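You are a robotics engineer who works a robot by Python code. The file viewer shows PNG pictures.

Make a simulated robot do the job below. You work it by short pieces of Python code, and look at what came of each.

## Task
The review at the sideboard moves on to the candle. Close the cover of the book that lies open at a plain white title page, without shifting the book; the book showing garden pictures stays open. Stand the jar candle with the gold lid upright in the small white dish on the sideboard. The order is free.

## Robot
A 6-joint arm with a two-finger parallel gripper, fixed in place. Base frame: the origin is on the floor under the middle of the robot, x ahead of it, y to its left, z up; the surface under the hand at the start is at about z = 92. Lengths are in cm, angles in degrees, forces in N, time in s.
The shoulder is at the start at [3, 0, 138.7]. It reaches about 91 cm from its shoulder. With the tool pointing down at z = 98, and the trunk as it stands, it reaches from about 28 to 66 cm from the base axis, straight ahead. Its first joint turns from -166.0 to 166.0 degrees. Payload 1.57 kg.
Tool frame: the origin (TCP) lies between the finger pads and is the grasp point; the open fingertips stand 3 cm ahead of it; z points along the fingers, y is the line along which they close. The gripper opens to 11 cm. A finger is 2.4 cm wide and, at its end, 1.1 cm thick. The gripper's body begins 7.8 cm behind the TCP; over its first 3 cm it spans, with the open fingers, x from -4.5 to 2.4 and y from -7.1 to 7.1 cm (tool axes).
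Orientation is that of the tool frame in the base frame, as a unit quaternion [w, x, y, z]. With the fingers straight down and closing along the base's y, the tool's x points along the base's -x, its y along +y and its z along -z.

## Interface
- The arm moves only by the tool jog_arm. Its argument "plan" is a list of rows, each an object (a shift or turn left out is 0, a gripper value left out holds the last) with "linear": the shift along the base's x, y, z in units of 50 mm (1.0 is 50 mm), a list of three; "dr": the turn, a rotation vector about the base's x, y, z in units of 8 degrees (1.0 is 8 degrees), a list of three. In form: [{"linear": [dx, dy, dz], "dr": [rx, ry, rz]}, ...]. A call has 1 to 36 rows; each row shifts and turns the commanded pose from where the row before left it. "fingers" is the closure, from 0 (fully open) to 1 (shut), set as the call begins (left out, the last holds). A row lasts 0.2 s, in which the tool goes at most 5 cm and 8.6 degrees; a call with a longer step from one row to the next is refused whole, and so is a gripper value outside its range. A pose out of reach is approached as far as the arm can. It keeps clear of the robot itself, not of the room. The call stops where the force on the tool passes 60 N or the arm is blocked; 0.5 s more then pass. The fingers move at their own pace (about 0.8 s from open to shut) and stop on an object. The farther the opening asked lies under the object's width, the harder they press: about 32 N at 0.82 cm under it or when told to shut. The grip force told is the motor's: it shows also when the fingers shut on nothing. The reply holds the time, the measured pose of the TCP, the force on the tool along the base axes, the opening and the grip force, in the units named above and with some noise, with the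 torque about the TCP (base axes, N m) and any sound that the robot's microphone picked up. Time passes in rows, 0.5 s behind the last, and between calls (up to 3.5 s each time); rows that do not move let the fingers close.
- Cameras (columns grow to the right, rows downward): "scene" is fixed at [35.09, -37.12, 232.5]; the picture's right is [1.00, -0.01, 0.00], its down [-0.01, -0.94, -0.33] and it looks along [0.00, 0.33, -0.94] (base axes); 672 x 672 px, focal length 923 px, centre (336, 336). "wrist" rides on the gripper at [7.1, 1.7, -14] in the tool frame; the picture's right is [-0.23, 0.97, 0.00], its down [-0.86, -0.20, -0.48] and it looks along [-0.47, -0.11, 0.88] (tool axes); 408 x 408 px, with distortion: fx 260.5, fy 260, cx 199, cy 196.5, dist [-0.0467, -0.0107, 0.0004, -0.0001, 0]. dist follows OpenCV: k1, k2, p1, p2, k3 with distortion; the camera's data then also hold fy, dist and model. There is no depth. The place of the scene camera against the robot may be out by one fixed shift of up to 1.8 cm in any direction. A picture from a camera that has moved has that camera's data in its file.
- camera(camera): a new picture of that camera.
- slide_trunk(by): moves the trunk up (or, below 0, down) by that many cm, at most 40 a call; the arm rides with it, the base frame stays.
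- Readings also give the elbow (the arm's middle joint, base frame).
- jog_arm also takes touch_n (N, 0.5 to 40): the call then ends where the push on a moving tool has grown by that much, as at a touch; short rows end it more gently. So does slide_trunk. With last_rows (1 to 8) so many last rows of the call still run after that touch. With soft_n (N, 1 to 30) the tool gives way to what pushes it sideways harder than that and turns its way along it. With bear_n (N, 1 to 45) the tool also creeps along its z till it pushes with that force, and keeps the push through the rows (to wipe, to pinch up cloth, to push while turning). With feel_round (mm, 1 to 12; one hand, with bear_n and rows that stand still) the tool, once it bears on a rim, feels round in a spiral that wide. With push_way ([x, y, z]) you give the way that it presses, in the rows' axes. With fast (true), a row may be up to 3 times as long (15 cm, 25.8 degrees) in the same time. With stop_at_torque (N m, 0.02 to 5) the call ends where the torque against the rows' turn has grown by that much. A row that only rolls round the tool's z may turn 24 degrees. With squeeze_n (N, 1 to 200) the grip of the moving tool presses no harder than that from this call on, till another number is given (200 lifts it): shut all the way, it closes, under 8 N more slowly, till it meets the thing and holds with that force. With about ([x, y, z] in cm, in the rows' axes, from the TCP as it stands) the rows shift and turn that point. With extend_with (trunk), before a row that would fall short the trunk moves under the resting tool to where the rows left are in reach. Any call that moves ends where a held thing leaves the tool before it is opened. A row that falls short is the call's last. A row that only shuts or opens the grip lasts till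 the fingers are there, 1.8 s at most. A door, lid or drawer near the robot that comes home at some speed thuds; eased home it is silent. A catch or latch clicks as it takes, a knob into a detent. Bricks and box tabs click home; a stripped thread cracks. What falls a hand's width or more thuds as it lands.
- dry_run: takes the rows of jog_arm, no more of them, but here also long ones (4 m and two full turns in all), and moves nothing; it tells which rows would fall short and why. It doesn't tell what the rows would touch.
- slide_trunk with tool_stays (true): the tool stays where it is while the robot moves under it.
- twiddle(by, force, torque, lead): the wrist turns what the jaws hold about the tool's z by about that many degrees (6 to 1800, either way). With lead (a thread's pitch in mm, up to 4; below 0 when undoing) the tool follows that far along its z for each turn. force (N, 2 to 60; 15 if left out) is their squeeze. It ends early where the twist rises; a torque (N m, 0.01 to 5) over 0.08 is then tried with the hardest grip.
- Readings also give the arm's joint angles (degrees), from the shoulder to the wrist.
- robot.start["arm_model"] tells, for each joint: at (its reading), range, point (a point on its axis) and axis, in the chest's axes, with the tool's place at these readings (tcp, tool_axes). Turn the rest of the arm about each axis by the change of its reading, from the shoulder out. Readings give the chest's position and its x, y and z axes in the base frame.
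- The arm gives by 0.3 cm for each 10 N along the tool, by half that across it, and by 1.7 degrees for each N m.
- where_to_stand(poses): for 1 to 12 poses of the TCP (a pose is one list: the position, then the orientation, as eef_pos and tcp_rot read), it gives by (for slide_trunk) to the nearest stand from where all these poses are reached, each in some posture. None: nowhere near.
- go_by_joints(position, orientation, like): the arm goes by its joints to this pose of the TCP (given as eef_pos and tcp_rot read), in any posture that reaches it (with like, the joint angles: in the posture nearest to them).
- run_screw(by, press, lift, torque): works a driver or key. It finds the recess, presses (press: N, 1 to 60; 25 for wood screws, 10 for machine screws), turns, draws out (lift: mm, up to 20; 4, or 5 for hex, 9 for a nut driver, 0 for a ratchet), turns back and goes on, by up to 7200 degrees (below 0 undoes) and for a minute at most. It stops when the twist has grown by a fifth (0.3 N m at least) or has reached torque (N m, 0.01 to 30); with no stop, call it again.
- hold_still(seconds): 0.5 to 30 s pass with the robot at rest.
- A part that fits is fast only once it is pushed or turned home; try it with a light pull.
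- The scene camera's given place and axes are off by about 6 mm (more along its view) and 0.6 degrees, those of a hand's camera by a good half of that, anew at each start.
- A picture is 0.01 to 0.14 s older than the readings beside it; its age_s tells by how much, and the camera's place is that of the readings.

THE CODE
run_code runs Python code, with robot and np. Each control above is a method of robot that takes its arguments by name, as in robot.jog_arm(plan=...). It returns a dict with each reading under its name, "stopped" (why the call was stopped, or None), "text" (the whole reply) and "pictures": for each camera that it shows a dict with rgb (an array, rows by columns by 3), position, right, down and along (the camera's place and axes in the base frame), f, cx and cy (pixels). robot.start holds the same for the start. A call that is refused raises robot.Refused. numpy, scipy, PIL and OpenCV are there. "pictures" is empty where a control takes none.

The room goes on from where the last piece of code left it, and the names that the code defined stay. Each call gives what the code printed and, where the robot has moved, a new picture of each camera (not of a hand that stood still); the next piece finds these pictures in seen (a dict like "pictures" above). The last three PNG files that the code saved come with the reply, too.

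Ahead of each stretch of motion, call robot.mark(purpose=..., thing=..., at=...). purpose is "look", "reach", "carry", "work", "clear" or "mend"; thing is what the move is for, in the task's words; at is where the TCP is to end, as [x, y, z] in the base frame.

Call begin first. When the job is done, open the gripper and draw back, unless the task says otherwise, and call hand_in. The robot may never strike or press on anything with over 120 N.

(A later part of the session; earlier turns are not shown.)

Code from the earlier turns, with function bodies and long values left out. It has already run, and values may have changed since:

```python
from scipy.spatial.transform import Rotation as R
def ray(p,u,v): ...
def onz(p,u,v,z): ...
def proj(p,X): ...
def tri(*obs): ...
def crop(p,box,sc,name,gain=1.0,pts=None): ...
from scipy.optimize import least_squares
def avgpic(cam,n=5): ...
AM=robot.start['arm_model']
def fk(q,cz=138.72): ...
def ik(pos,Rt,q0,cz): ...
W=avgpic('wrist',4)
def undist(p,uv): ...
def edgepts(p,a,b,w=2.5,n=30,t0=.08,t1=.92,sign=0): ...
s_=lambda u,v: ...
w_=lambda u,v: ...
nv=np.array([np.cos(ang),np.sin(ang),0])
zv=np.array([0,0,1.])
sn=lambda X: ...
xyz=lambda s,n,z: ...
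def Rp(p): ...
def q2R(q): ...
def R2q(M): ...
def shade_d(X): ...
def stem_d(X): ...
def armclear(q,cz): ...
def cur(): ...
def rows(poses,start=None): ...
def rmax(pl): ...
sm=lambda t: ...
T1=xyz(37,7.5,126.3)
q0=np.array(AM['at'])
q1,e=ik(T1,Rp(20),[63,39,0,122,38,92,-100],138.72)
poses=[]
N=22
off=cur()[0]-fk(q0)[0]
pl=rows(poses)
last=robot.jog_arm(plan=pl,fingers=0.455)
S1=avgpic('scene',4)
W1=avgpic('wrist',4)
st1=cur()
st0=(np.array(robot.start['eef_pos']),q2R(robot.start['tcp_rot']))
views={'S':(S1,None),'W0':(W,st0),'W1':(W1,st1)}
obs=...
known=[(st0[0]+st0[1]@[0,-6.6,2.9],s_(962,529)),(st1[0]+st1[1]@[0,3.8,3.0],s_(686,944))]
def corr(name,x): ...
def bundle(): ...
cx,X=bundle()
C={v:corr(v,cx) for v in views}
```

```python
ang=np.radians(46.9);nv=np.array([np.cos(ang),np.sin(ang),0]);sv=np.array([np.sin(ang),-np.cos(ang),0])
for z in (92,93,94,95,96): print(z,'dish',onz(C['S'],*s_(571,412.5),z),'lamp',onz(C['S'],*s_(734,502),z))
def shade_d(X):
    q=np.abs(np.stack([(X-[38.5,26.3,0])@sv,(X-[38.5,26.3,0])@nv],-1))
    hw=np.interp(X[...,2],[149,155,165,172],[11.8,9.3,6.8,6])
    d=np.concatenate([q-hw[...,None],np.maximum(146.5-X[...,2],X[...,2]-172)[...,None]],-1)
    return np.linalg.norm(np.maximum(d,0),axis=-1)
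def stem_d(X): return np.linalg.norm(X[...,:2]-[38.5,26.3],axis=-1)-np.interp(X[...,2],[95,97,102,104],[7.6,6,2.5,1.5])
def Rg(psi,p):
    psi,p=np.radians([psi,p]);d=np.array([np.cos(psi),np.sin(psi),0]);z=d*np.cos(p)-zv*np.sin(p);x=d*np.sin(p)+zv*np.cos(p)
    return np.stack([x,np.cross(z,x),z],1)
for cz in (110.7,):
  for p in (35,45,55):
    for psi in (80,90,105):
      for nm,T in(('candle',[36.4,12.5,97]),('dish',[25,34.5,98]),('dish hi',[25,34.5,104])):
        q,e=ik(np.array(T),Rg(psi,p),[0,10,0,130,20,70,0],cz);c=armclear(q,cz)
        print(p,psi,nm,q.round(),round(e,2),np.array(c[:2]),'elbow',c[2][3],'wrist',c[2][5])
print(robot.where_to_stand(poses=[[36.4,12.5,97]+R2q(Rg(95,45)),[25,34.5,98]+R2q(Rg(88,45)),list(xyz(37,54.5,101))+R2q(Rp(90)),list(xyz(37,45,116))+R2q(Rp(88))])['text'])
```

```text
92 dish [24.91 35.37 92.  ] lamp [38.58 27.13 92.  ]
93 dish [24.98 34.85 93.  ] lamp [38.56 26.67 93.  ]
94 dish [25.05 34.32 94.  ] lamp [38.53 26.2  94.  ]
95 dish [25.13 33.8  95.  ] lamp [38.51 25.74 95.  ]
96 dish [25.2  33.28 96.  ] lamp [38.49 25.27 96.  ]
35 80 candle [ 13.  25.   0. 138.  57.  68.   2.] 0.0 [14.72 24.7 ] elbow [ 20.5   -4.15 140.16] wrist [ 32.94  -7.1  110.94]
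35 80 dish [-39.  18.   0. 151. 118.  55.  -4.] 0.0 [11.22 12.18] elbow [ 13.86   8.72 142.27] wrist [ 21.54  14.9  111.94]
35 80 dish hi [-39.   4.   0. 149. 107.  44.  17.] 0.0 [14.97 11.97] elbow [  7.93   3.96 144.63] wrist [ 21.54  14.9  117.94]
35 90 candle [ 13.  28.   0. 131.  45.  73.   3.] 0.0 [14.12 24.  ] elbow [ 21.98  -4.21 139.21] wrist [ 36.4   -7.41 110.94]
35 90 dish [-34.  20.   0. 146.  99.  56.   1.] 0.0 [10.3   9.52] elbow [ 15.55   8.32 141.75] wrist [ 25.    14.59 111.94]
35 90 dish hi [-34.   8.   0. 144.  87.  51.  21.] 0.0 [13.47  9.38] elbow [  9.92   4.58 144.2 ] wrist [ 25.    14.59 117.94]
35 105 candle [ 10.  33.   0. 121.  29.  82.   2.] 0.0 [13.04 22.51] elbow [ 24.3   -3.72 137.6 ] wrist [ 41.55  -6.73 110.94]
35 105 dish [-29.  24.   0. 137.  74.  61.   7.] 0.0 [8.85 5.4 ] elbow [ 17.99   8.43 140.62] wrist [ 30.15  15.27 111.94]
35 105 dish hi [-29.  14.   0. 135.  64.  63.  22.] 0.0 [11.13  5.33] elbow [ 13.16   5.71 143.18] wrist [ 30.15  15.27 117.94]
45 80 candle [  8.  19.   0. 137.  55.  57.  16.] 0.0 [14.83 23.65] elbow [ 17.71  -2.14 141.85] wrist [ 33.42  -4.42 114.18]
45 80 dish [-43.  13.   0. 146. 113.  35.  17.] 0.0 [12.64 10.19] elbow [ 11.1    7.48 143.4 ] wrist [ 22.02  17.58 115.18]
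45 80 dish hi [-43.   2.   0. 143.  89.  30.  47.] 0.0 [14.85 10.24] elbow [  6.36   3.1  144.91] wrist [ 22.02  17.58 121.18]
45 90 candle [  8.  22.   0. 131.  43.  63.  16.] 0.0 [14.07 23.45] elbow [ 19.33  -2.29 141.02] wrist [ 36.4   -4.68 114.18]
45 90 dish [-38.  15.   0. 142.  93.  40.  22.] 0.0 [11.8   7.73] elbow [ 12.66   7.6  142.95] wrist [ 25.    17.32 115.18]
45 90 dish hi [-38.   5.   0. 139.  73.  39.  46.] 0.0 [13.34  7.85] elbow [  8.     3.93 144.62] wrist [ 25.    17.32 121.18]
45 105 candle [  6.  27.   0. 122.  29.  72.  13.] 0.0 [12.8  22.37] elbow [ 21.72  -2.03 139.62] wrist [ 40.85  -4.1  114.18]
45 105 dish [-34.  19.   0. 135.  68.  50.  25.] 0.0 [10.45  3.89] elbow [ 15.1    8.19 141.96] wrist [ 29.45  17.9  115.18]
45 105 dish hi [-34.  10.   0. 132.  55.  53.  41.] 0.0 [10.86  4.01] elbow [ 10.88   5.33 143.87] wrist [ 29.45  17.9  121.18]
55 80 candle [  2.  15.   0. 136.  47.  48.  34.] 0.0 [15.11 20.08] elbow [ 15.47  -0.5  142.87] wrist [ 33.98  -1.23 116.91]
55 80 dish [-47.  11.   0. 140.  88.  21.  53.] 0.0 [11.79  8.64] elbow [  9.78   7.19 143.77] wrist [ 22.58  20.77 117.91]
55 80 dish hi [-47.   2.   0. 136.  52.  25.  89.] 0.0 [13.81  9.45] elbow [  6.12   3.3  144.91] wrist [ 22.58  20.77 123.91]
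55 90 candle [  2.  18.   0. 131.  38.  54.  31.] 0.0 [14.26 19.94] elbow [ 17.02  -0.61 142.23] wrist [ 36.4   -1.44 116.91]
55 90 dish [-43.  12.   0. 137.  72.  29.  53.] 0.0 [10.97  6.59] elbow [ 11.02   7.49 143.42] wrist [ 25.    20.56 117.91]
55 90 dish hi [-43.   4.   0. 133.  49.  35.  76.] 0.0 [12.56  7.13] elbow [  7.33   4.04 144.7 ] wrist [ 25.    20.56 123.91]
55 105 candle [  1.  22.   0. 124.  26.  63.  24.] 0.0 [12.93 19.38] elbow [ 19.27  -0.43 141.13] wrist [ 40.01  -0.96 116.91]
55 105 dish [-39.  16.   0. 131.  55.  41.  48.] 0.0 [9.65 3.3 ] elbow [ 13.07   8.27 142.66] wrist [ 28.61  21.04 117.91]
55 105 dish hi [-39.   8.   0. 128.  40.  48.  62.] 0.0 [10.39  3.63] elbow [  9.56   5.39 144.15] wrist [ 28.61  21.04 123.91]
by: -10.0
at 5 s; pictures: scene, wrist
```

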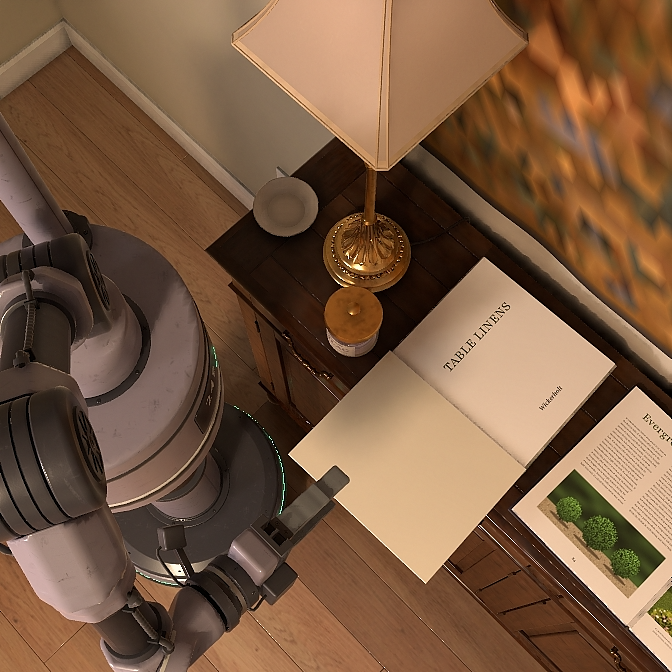

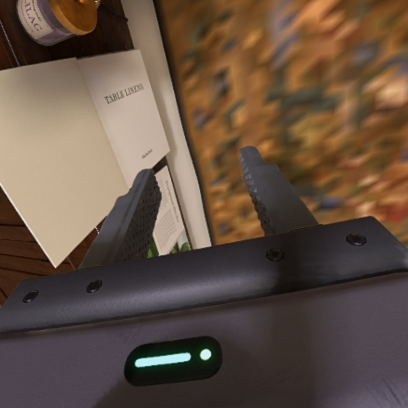

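```python
robot.mark(purpose='reach',thing='cover of the book open at the title page',at=[32.06,-19.96,98.6])
last=robot.slide_trunk(by=-27.5);print(last['text'])
S2p=avgpic('scene',4);W2=avgpic('wrist',4);st2=cur()
crop(S2p,(0,0,672,672),2,'a.png',1.3);crop(W2,(0,0,408,408),3,'b.png',1.3)
```

```text
time_s: 8.6
eef_pos: [32.15, -20.03, 98.76]
tcp_rot: [0.214, 0.303, 0.761, 0.532]
wrist_force: [0.1, -0.2, 0.6]
moment: [-0.04, -0.02, 0.05]
width: 5.99
grip_force: 0.1
joint angles: [70.0, 39.2, 0.0, 120.6, 29.8, 95.7, -100.7]
elbow: [11.15, -22.99, 135.46]
trunk travel left (down, up): [-10.5, 48.5]
chest position: [0.13, 0.0, 111.29]
chest axes: [[1.0, 0.0, 0.0], [0.0, 1.0, 0.0001], [0.0, -0.0001, 1.0]]
at 9 s; pictures: scene, wrist, a.png, b.png
```

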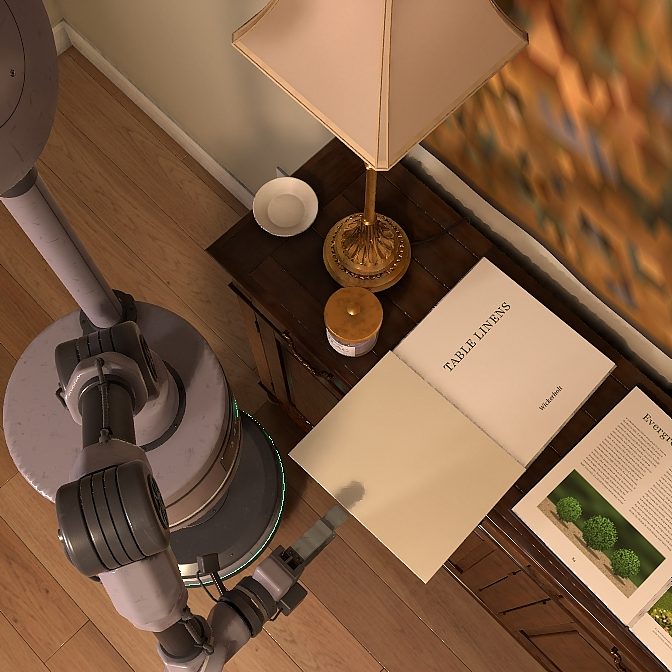

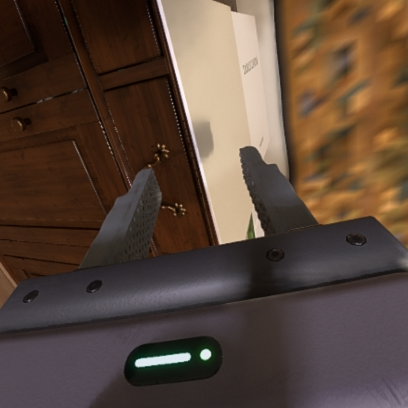

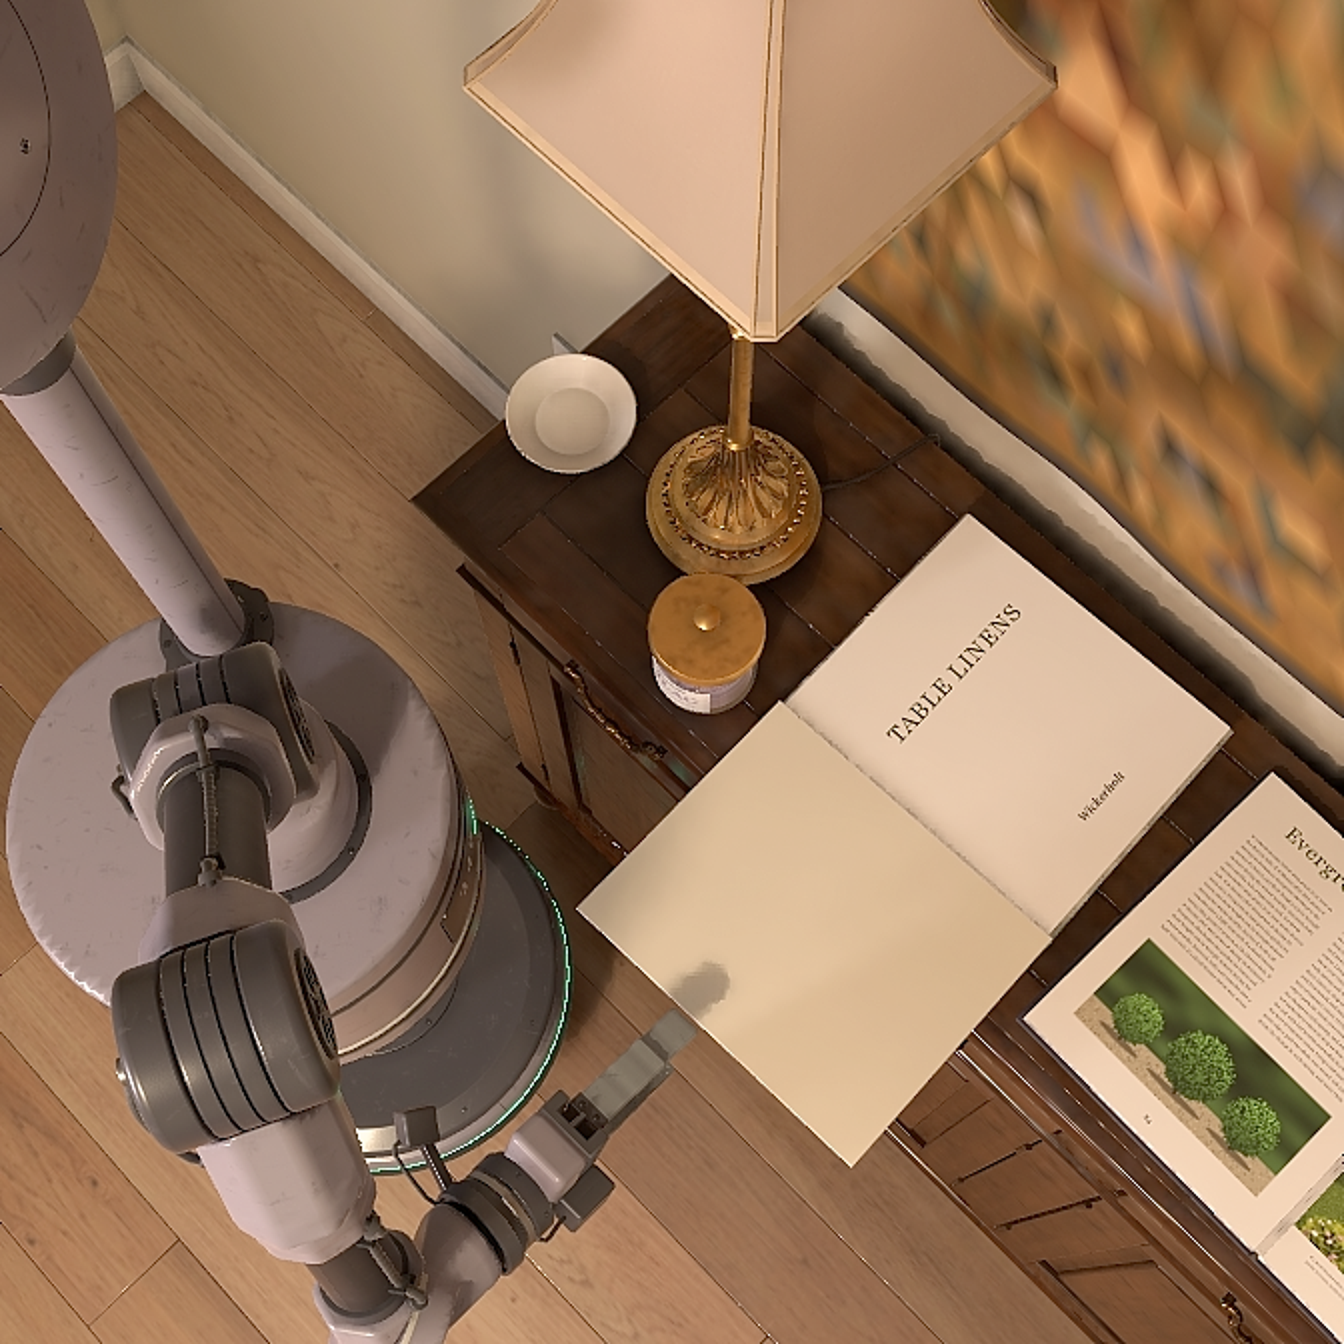

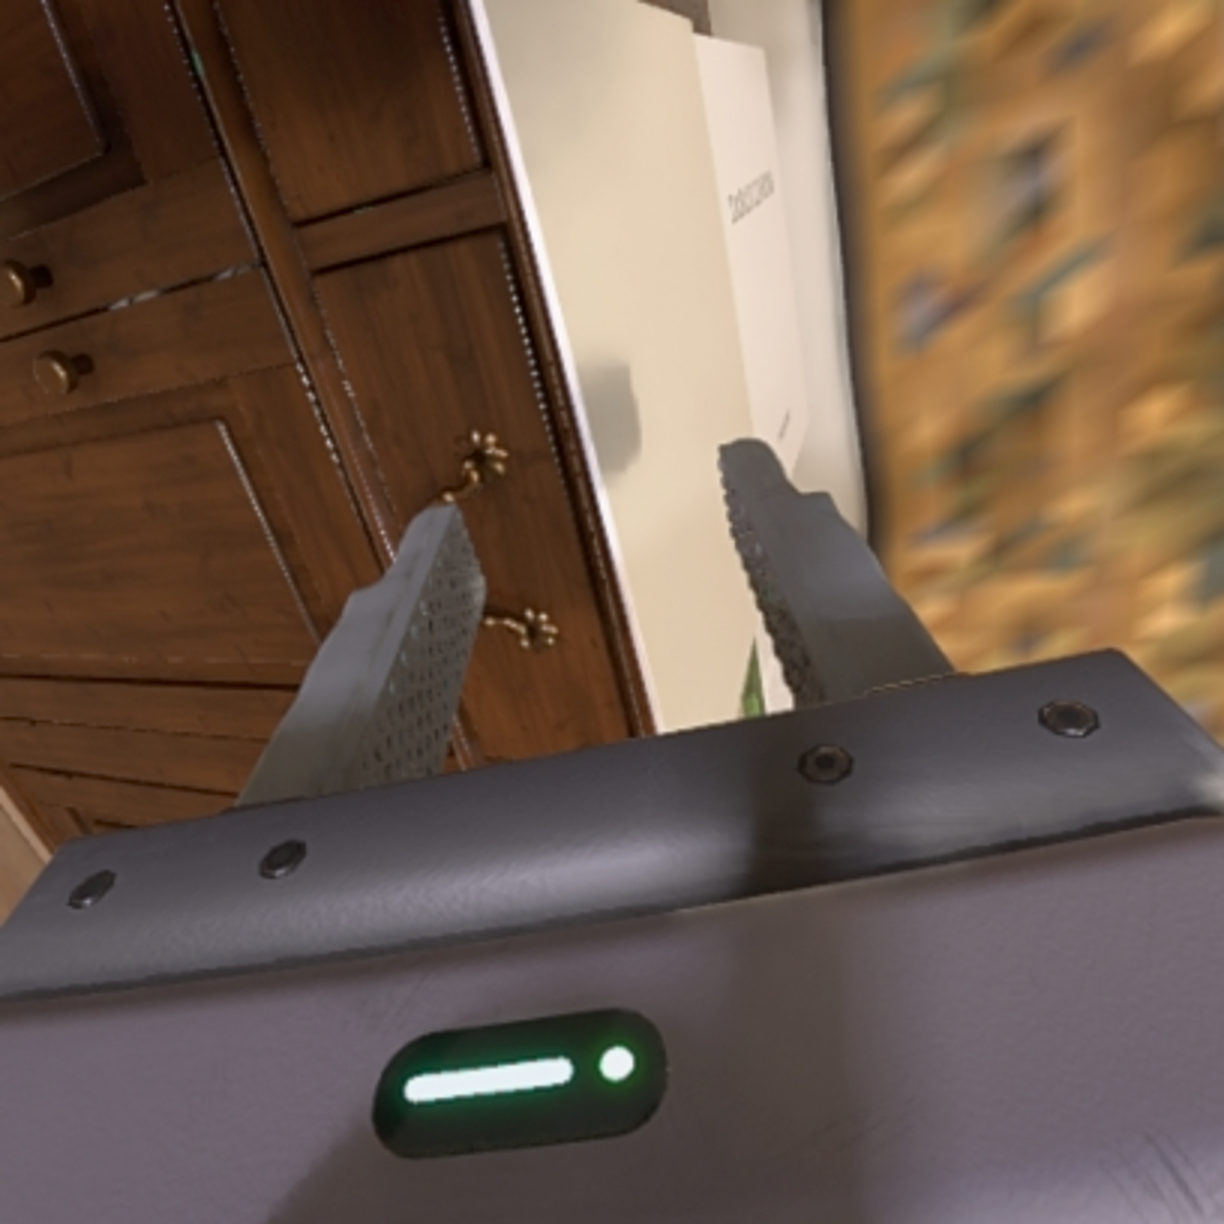

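```python
views['W2']=(W2,st2)
obs['ht']['W2']=w_(692,19);obs['ft']['W2']=w_(764,47);obs['W']['W2']=w_(785,424)
known.append((st2[0]+st2[1]@[0,3.8,3.0],s_(686,1021)))
cx,X=bundle();C={v:corr(v,cx) for v in views}
def onn(p,u,v,n):
    o,d=ray(p,u,v);return sn(o+d*(n-o@nv)/(d@nv))
print('edge S',[sn(onz(C['S'],*s_(*a),97.1)) for a in[(579,908),(852,1164)]])
print('edge W2',[onn(C['W2'],*w_(*a),12.7) for a in[(487,10),(566,330),(664,725)]])
def mkplan1(Hn,Hz,L):
    p0,R0=cur();a0=sn(p0+R0@[0,-3,3]);r0=np.hypot(Hn-a0[1],a0[2]-Hz);th0=np.degrees(np.arctan2(a0[2]-Hz,Hn-a0[1]))
    poses=[];N=36;q=last['joint angles']
    for i in range(1,N+1):
        r=r0+(L-5.2-r0)*sm(i/8)
        u=np.clip((i-6)/(N-6),0,1);u=.5*u+.5*sm(u)
        th=th0+(-5.2-th0)*sm(i/6)+(95+5.2)*u
        p=20+70*(1-(1-u)**1.15)
        tip=xyz(37,Hn-r*np.cos(np.radians(th)),Hz+r*np.sin(np.radians(th)))
        T=tip-Rp(p)@[0,-3,3];poses.append((T,Rp(p)))
        q,e=ik(T,Rp(p),q,111.29)
        if i%2==0: print(i,round(th),round(p),sn(tip),sn(T+Rp(p)@[0,3,3]),q.round(),np.array(armclear(q,111.29)[:2]))
    return poses
poses=mkplan1(35.0,96.3,22.3);pl=rows(poses);print(rmax(pl));print(robot.dry_run(plan=pl)['text'])
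```

```text
cam [ 0.15  0.12 -1.84  0.3   0.47  1.08  0.13 -0.09  0.2  -0.4  -0.09 -0.3 ] rms 0.7098060808891679 2.602081236537117
ht [41.91  8.18 96.37] [25.01 34.61 96.37]
hb [61.68 -9.99 96.36] [51.86 34.85 96.36]
ft [57.06 24.06 96.13] [25.22 56.56 96.13]
fb [76.21  6.28 96.14] [51.35 56.66 96.14]
c2 [ 46.61 -26.27  96.98] [51.98 12.67 96.98]
gc [80.1   3.72 93.15] [55.95 57.45 93.15]
cord [55.21 33.17 91.82] [17.65 61.94 91.82]
W [66.04  0.83 96.16] [47.65 45.73 96.16]
knob [ 36.42  12.36 103.18] [ 18.15  33.9  103.18]
edge S [array([25.32, 12.44, 97.1 ]), array([51.98, 12.67, 97.1 ])]
edge W2 [array([26.31, 12.7 , 96.96]), array([33.  , 12.7 , 96.98]), array([45.39, 12.7 , 97.07])]
2 -4 20 [37.   10.52 94.75] [ 37.    12.57 100.39] [  68.   39.    0.  122.   32.   94. -101.] [34.51 37.68]
4 -5 20 [37.   13.57 94.56] [ 37.    15.62 100.2 ] [  64.   39.    0.  124.   37.   92. -101.] [32.71 37.68]
6 -5 20 [37.   16.6  94.63] [ 37.    18.65 100.26] [  59.   38.    0.  126.   43.   90. -100.] [30.76 37.68]
8 -1 23 [37.   17.9  95.94] [ 37.    20.27 101.45] [ 56.  33.   0. 128.  45.  86. -95.] [28.4  37.68]
10 4 27 [37.   17.94 97.47] [ 37.    20.69 102.8 ] [ 54.  28.   0. 128.  44.  83. -88.] [26.81 37.68]
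12 10 32 [37.   18.16 99.28] [ 37.    21.35 104.36] [ 52.  22.   0. 128.  43.  79. -80.] [25.21 35.96]
14 17 37 [ 37.    18.64 101.28] [ 37.    22.29 106.05] [ 48.  16.   0. 127.  41.  75. -69.] [23.74 34.18]
16 24 43 [ 37.    19.44 103.39] [ 37.    23.55 107.76] [ 44.  11.   0. 125.  36.  72. -57.] [22.57 32.84]
18 32 49 [ 37.    20.57 105.48] [ 37.    25.12 109.39] [ 38.   7.   0. 121.  30.  69. -43.] [21.75 32.  ]
20 41 55 [ 37.    22.04 107.46] [ 37.    26.98 110.86] [ 32.   5.   0. 117.  22.  68. -30.] [21.15 31.46]
22 49 61 [ 37.    23.8  109.22] [ 37.    29.07 112.09] [ 25.   5.   0. 111.  13.  69. -17.] [20.5  30.85]
24 57 67 [ 37.    25.77 110.69] [ 37.    31.3  113.01] [ 19.   6.   0. 105.   4.  72.  -5.] [17.7  29.88]
26 65 73 [ 37.    27.86 111.84] [ 37.    33.59 113.62] [13.  9.  0. 98. -5. 77.  3.] [14.34 27.49]
28 73 78 [ 37.    29.96 112.64] [ 37.    35.82 113.92] [  7.  13.   0.  91. -13.  82.   9.] [11.25 24.83]
30 80 82 [ 37.    31.96 113.13] [ 37.    37.9  113.97] [  3.  17.   0.  84. -19.  88.  13.] [ 8.73 22.81]
32 86 86 [ 37.    33.77 113.36] [ 37.    39.76 113.82] [ -0.  21.   0.  77. -25.  94.  14.] [ 6.77 21.19]
34 91 88 [ 37.   35.3 113.4] [ 37.    41.3  113.58] [ -2.  25.   0.  72. -29.  99.  15.] [ 5.5  19.64]
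36 95 90 [ 37.    36.49 113.33] [ 37.    42.49 113.33] [ -4.  28.   0.  68. -32. 102.  15.] [ 4.82 18.45]
(36, np.float64(1.6284630525026522), np.float64(3.057457856100153))
every row is in reach
at 9 s; pictures: scene, wrist
```

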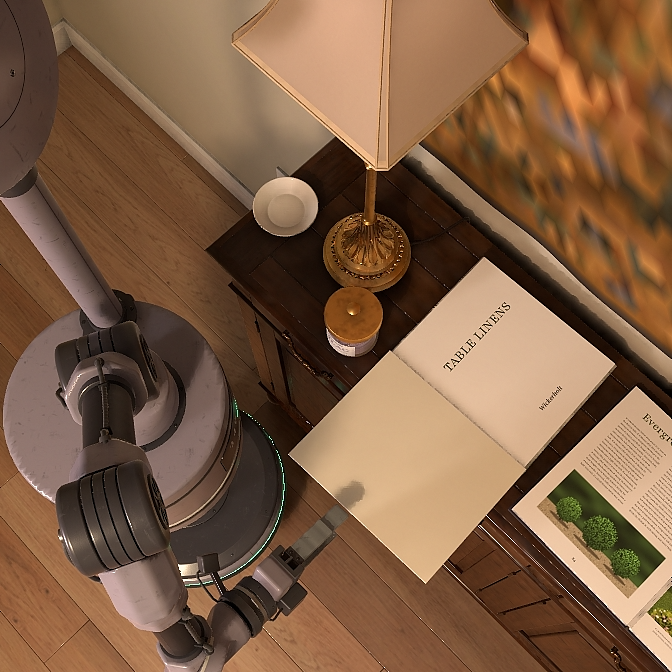

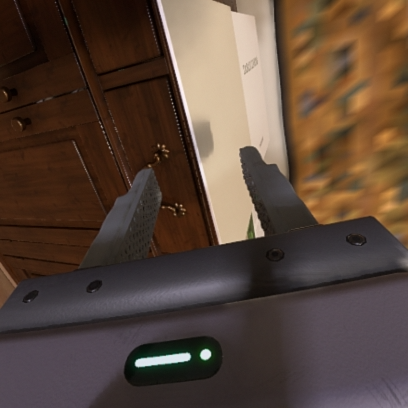

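```python
ang=np.radians(47.2);nv=np.array([np.cos(ang),np.sin(ang),0]);sv=np.array([np.sin(ang),-np.cos(ang),0])
Hm=sn((X['ht']+X['hb'])/2);print(Hm,sn(X['c2']))
s0,Hn,Hz=38.4,Hm[1],96.3;L=22.15
p0,R0=cur();a0=sn(p0+R0@[0,-3,3]);r0=np.hypot(Hn-a0[1],a0[2]-Hz);th0=np.degrees(np.arctan2(a0[2]-Hz,Hn-a0[1]))
poses=[];N=36;q=last['joint angles'];cl=[]
for i in range(1,N+1):
    r=r0+(L-5.2-r0)*sm(i/7)
    u=np.clip((i-5)/(N-5),0,1);u=.5*u+.5*sm(u)
    th=th0+(-8-th0)*sm(i/5)+(95+8)*u
    p=20+70*(.6*u+.4*sm(u))
    tip=xyz(a0[0]+(s0-a0[0])*sm(i/6),Hn-r*np.cos(np.radians(th)),Hz+r*np.sin(np.radians(th)))
    T=tip-Rp(p)@[0,-3,3];poses.append((T,Rp(p)))
    q,e=ik(T,Rp(p),q,111.29);cl.append(armclear(q,111.29)[0])
pl=rows(poses);print(rmax(pl),min(cl));d=robot.dry_run(plan=pl)['text'];print(d)
assert 'every row' in d and min(cl)>4
robot.mark(purpose='work',thing='cover of the book open at the title page',at=[float(x) for x in poses[-1][0]])
last=robot.jog_arm(plan=pl);print(last['text'])
S3=avgpic('scene',3);W3=avgpic('wrist',3);st3=cur()
crop(S3,(0,0,672,672),2,'a.png',1.3);crop(W3,(0,0,408,408),3,'b.png',1.3)
```

```text
[38.62 34.53 96.37] [52.05 12.4  96.98]
(36, np.float64(1.9212148021133169), np.float64(3.3854745835489775)) 5.624757325968915
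every row is in reach
time_s: 16.3
eef_pos: [54.6, 2.77, 116.19]
tcp_rot: [0.0, 0.368, 0.93, 0.002]
wrist_force: [0.3, 0.5, 0.5]
moment: [-0.01, 0.0, -0.01]
width: 5.99
grip_force: 0.0
joint angles: [-2.9, 29.0, 0.0, 65.8, -32.0, 102.8, 13.9]
elbow: [22.94, 1.2, 139.45]
joints allow a turn about the tool's z of: [150.0, -180.0]
trunk travel left (down, up): [-10.5, 48.5]
chest position: [0.12, 0.0, 111.29]
chest axes: [[1.0, 0.0, 0.0001], [0.0, 1.0, 0.0001], [-0.0001, -0.0001, 1.0]]
at 16 s; pictures: scene, wrist, a.png, b.png
```

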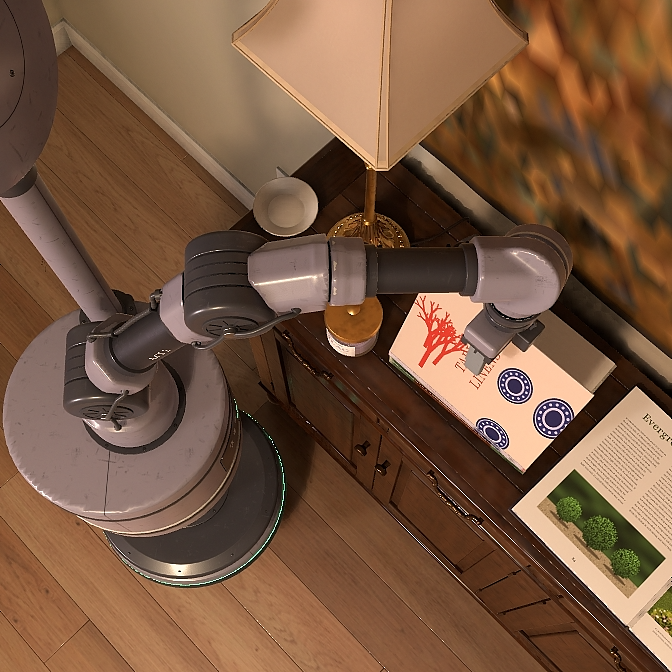

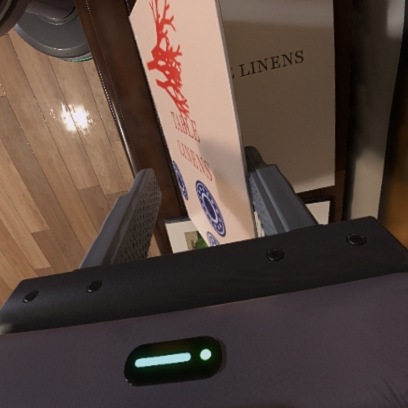

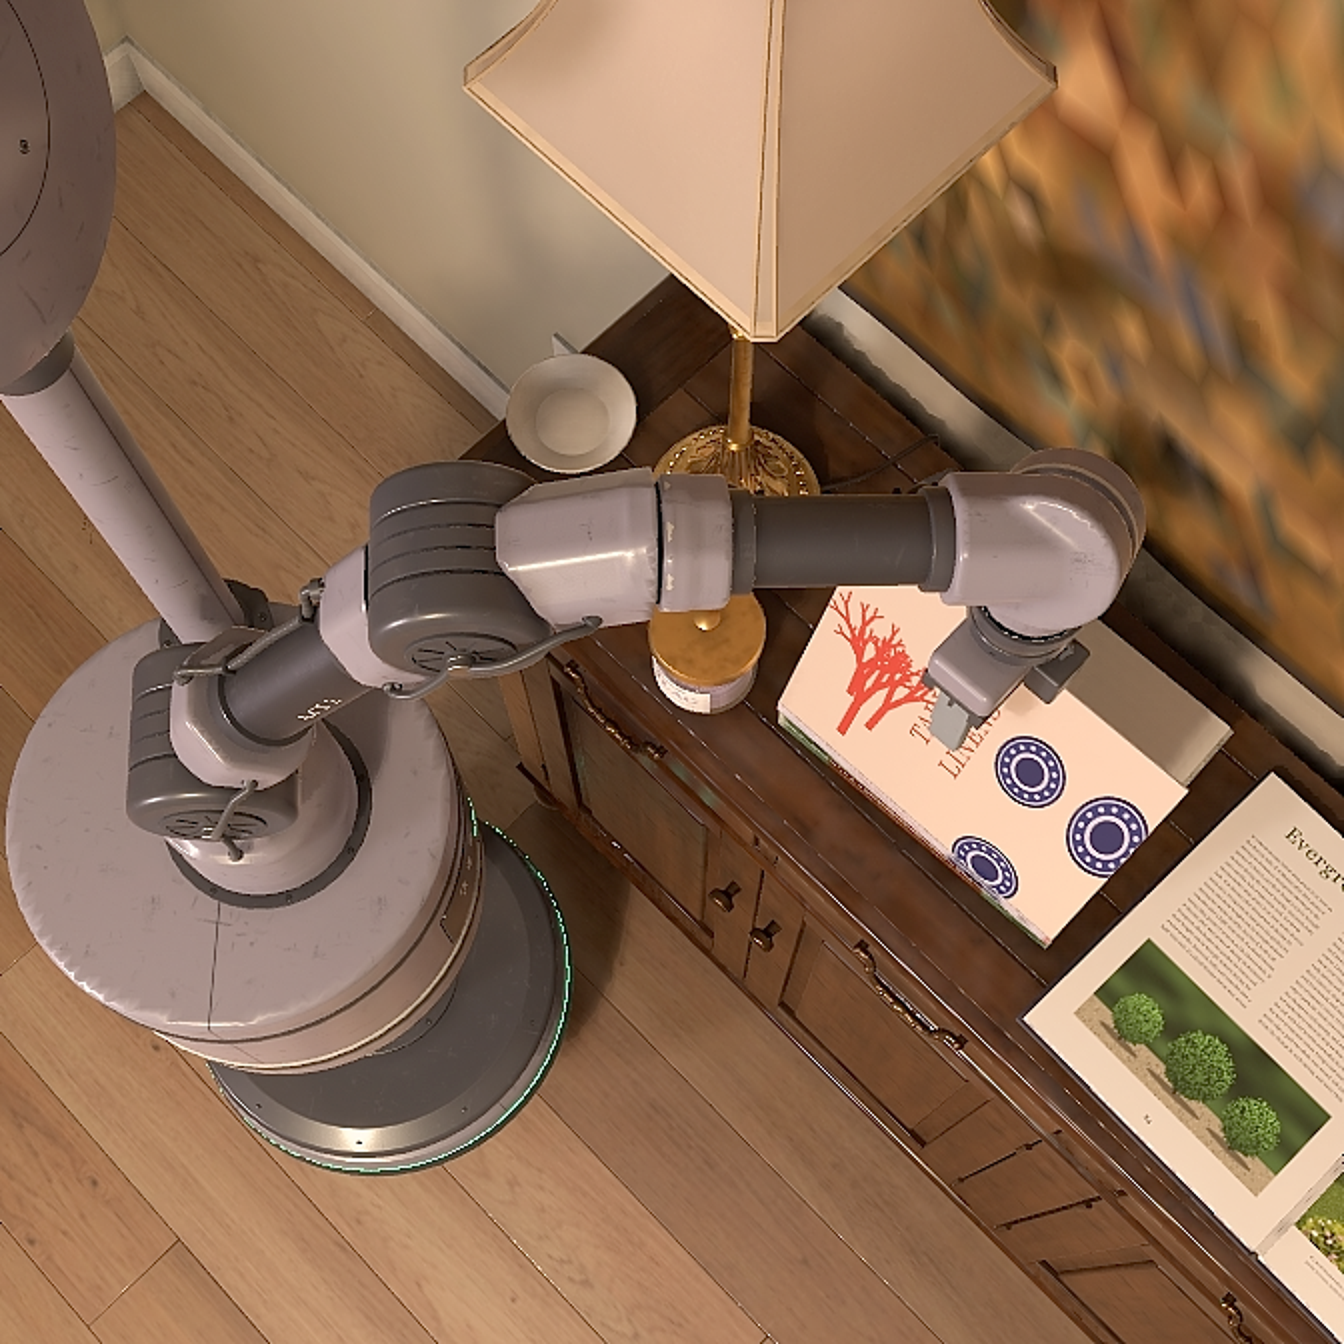

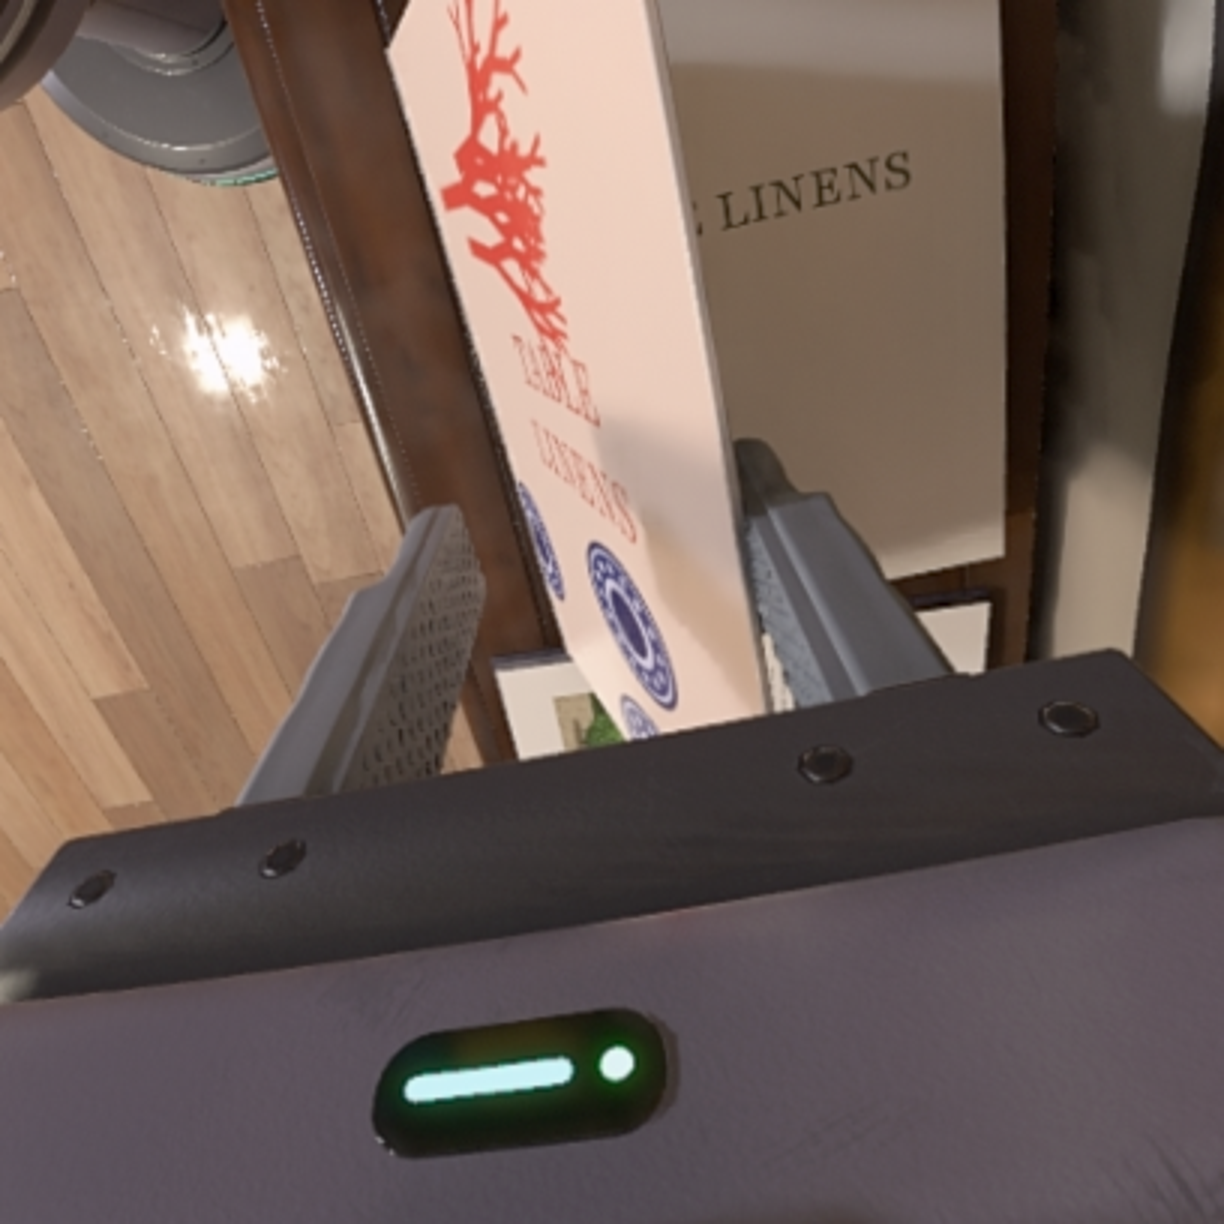

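```python
views['W3']=(W3,st3);obs['fb']['W3']=w_(1004,554);obs['gc']['W3']=w_(991,602)
cx,X=bundle();C={v:corr(v,cx) for v in views}
Hm=sn((X['ht']+X['hb'])/2);p0,R0=cur();b0=sn(p0+R0@[0,3,3])
E3=onn(C['S'],*s_(1188,786),b0[1]);print('hinge',Hm,'Btip',b0,'edge',E3,'L',np.hypot(E3[1]-Hm[1],E3[2]-Hz))
assert abs(np.hypot(E3[1]-Hn,E3[2]-Hz)-L)<.7 and abs(Hm[1]-Hn)<.25
d0=b0[1]+2.5-Hn;ph0=np.degrees(np.arccos(d0/L));e0=Hz+L*np.sin(np.radians(ph0))-b0[2];print(d0,ph0,e0)
poses=[];N=16;q=last['joint angles'];cl=[]
for i in range(1,N+1):
    u=sm(i/N);ph=np.radians(ph0+(28-ph0)*u);e=e0+(2.0-e0)*u
    T=xyz(s0,Hn+L*np.cos(ph),Hz+L*np.sin(ph)-e)-Rp(90)@[0,5.5,3];poses.append((T,Rp(90)))
    q,_=ik(T,Rp(90),q,111.29);cl.append(armclear(q,111.29)[0])
pl=rows(poses);print(rmax(pl),min(cl),q);d=robot.dry_run(plan=pl)['text'];print(d)
assert 'every row' in d and min(cl)>4
robot.mark(purpose='work',thing='cover of the book open at the title page',at=[float(x) for x in poses[-1][0]])
last=robot.jog_arm(plan=pl,fingers=0);print(last['text'])
S4=avgpic('scene',3);W4=avgpic('wrist',3);st4=cur()
crop(S4,(0,0,672,672),2,'a.png',1.3);crop(W4,(0,0,408,408),3,'b.png',1.3)
```

```text
cam [ 0.02  0.13 -1.87  0.3   0.4   1.07  0.04 -0.17  0.2  -0.48 -0.06 -0.26] rms 0.7092812158574218 2.5929091408790823
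ht [41.97  8.17 96.35] [25.24 34.51 96.35]
hb [ 61.72 -10.    96.34] [52.08 34.6  96.34]
ft [57.12 24.06 96.12] [25.57 56.46 96.12]
fb [76.26  6.31 96.13] [51.66 56.44 96.13]
c2 [ 46.65 -26.28  96.94] [52.08 12.42 96.94]
gc [80.16  3.72 93.14] [56.29 57.19 93.14]
cord [55.26 33.15 91.85] [18.02 61.87 91.85]
W [66.09  0.82 96.14] [47.94 45.51 96.14]
knob [ 36.48  12.34 103.18] [ 18.38  33.84 103.18]
hinge [38.66 34.55 96.34] Btip [ 38.2   42.14 113.2 ] edge [ 51.99  42.14 117.32] L 22.350498530481243
10.113948334132154 62.831320505093366 2.8049240283491628
(16, np.float64(1.2057370737707716), np.float64(0.44143661779185406)) 4.546879992766096 [ -9.32  45.62   0.    52.19 -30.25  98.77  21.88]
every row is in reach
time_s: 19.7
eef_pos: [61.17, 9.54, 107.57]
tcp_rot: [0.0, 0.363, 0.932, 0.001]
wrist_force: [1.8, 1.4, 0.9]
moment: [0.03, -0.04, 0.05]
width: 11.01
grip_force: 0.0
joint angles: [-9.2, 45.5, 0.0, 52.6, -29.9, 98.3, 21.7]
elbow: [29.88, 4.4, 132.84]
joints allow a turn about the tool's z of: [150.0, -190.0]
trunk travel left (down, up): [-10.5, 48.5]
chest position: [0.14, 0.03, 111.29]
chest axes: [[1.0, 0.0, -0.0001], [0.0, 1.0, -0.0002], [0.0001, 0.0002, 1.0]]
at 20 s; pictures: scene, wrist, a.png, b.png
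```

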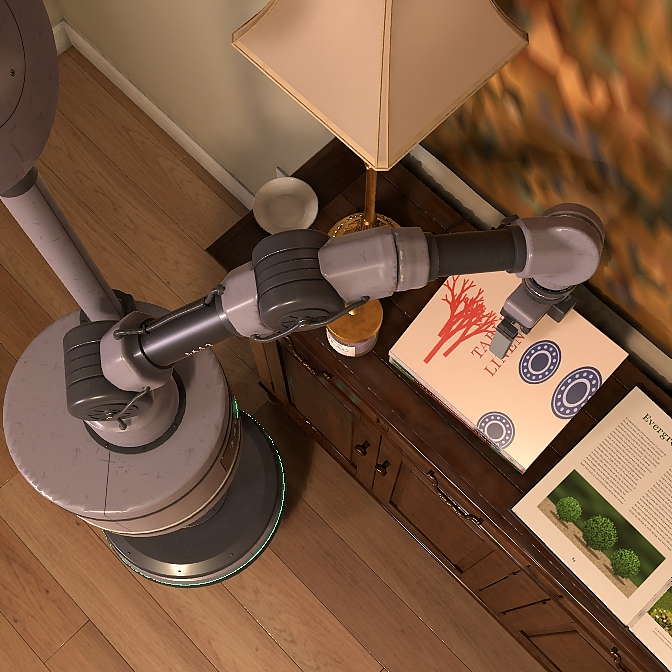

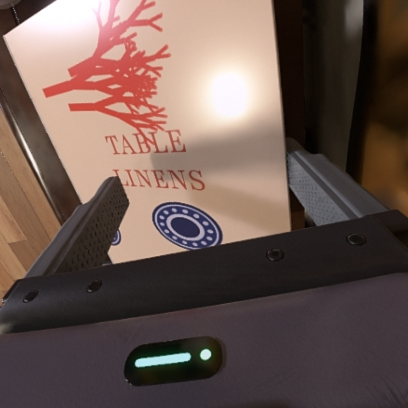

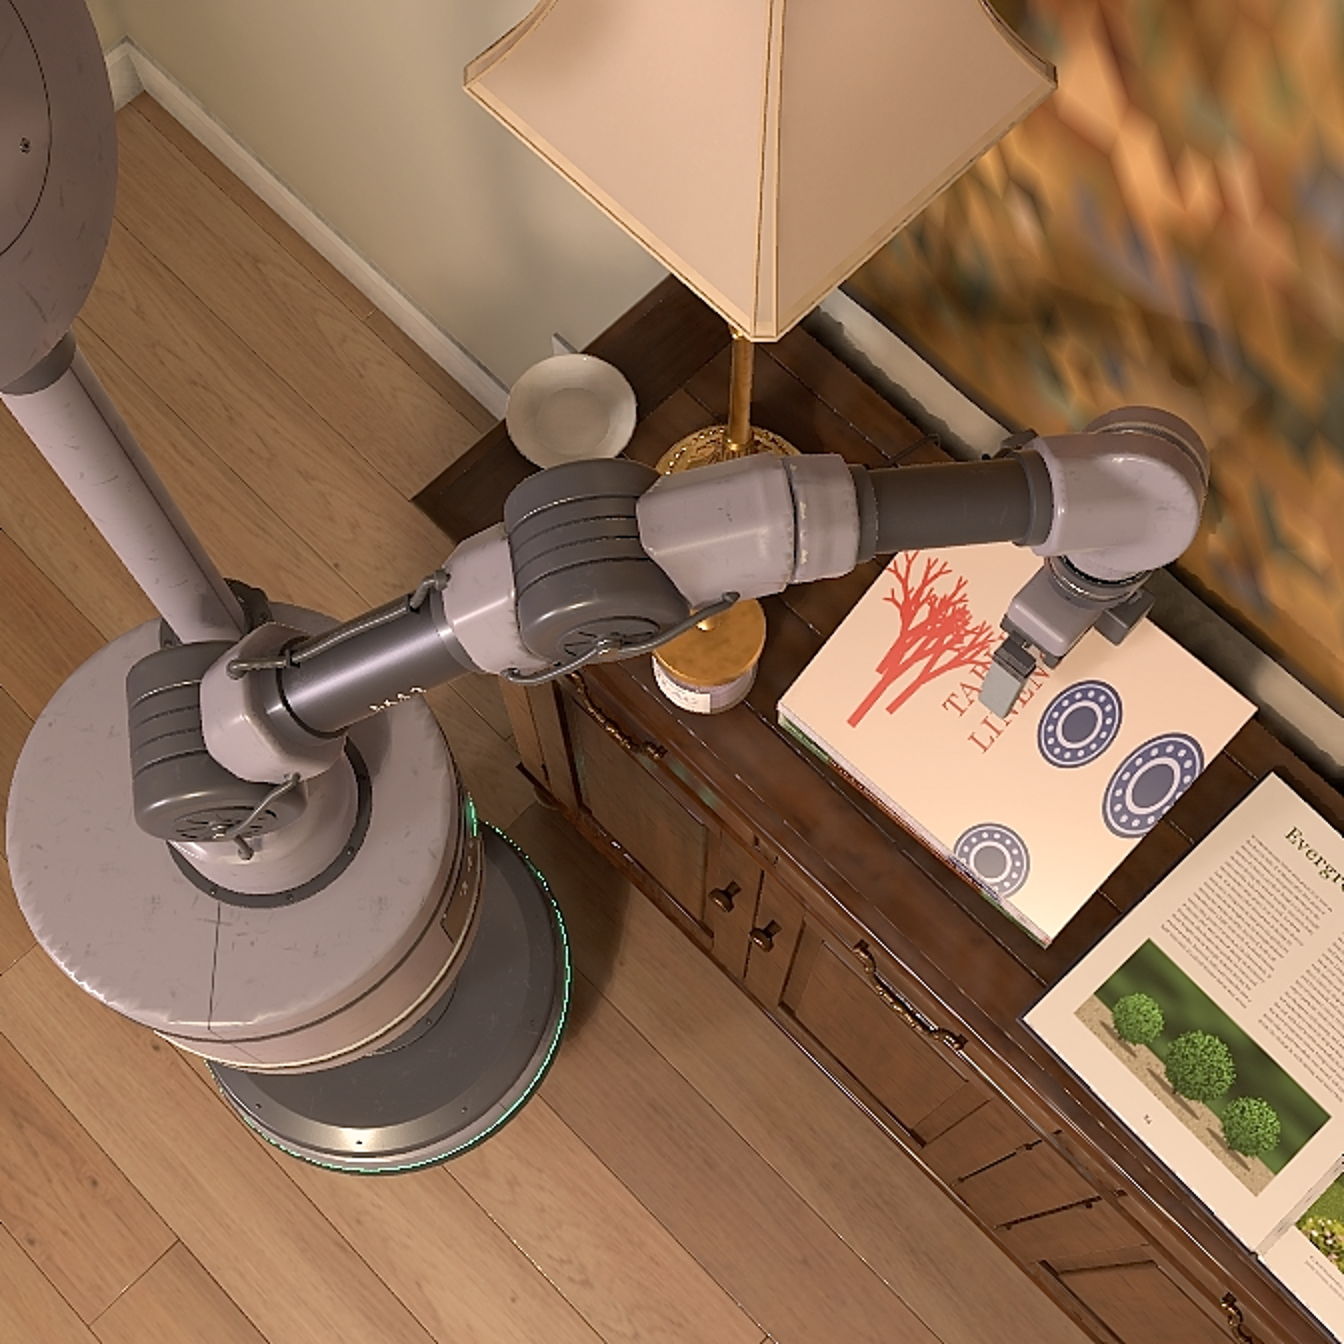

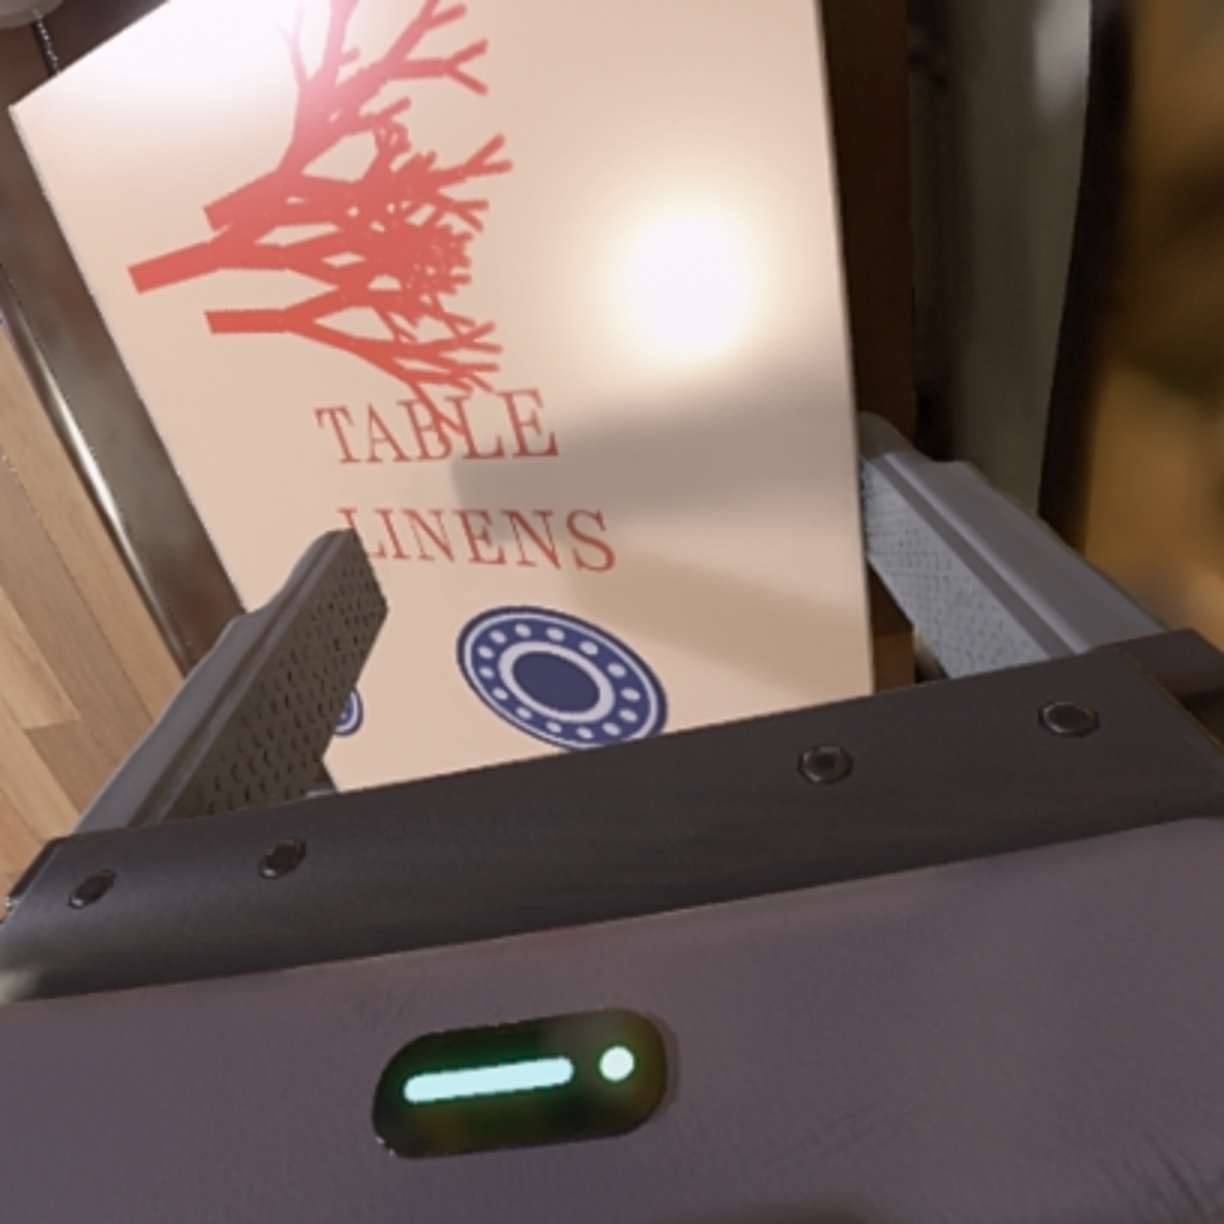

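```python
views['W4']=(W4,st4);C={v:corr(v,cx) for v in views}
p0,R0=cur();b0=sn(p0+R0@[0,5.5,3]);print('Btip',b0,'TCP',sn(p0))
E4=onn(C['S'],*s_(1258,708),b0[1]-.1);print('edge',E4,'L',np.hypot(E4[1]-Hn,E4[2]-Hz))
for cam in (W4,C['W4']):
    print([onn(cam,*w_(*a),b0[1]) for a in[(823,20),(861,470),(874,690)]], 'tip',onn(cam,*w_(833,470),b0[1]))
q,_=ik(xyz(s0,Hn+L+.4-5.5,100.3),Rp(90),last['joint angles'],111.29);p,Rr,pts,axs=fk(q,111.29);print(q,sn(pts[5]),sn(axs[5]))
crop(W4,(240,100,360,230),8,'b.png',1.3)
crop(S4,(460,180,660,380),5,'a.png',1.3)
```

```text
Btip [ 38.38  54.07 104.58] TCP [ 38.4   48.56 107.57]
edge [ 52.14  53.97 107.4 ] L 22.385321512970222
[array([ 29.73,  54.07, 106.95]), array([ 37.44,  54.07, 106.85]), array([ 43.11,  54.07, 106.64])] tip [ 38.31  54.07 104.49]
[array([ 29.67,  54.07, 106.58]), array([ 37.43,  54.07, 106.63]), array([ 43.04,  54.07, 106.52])] tip [ 38.26  54.07 104.35]
[-11.04  53.44   0.    50.7  -26.75  90.44  27.09] [ 38.4   51.58 124.6 ] [-0.39  0.77 -0.5 ]
at 20 s; pictures: b.png, a.png
```

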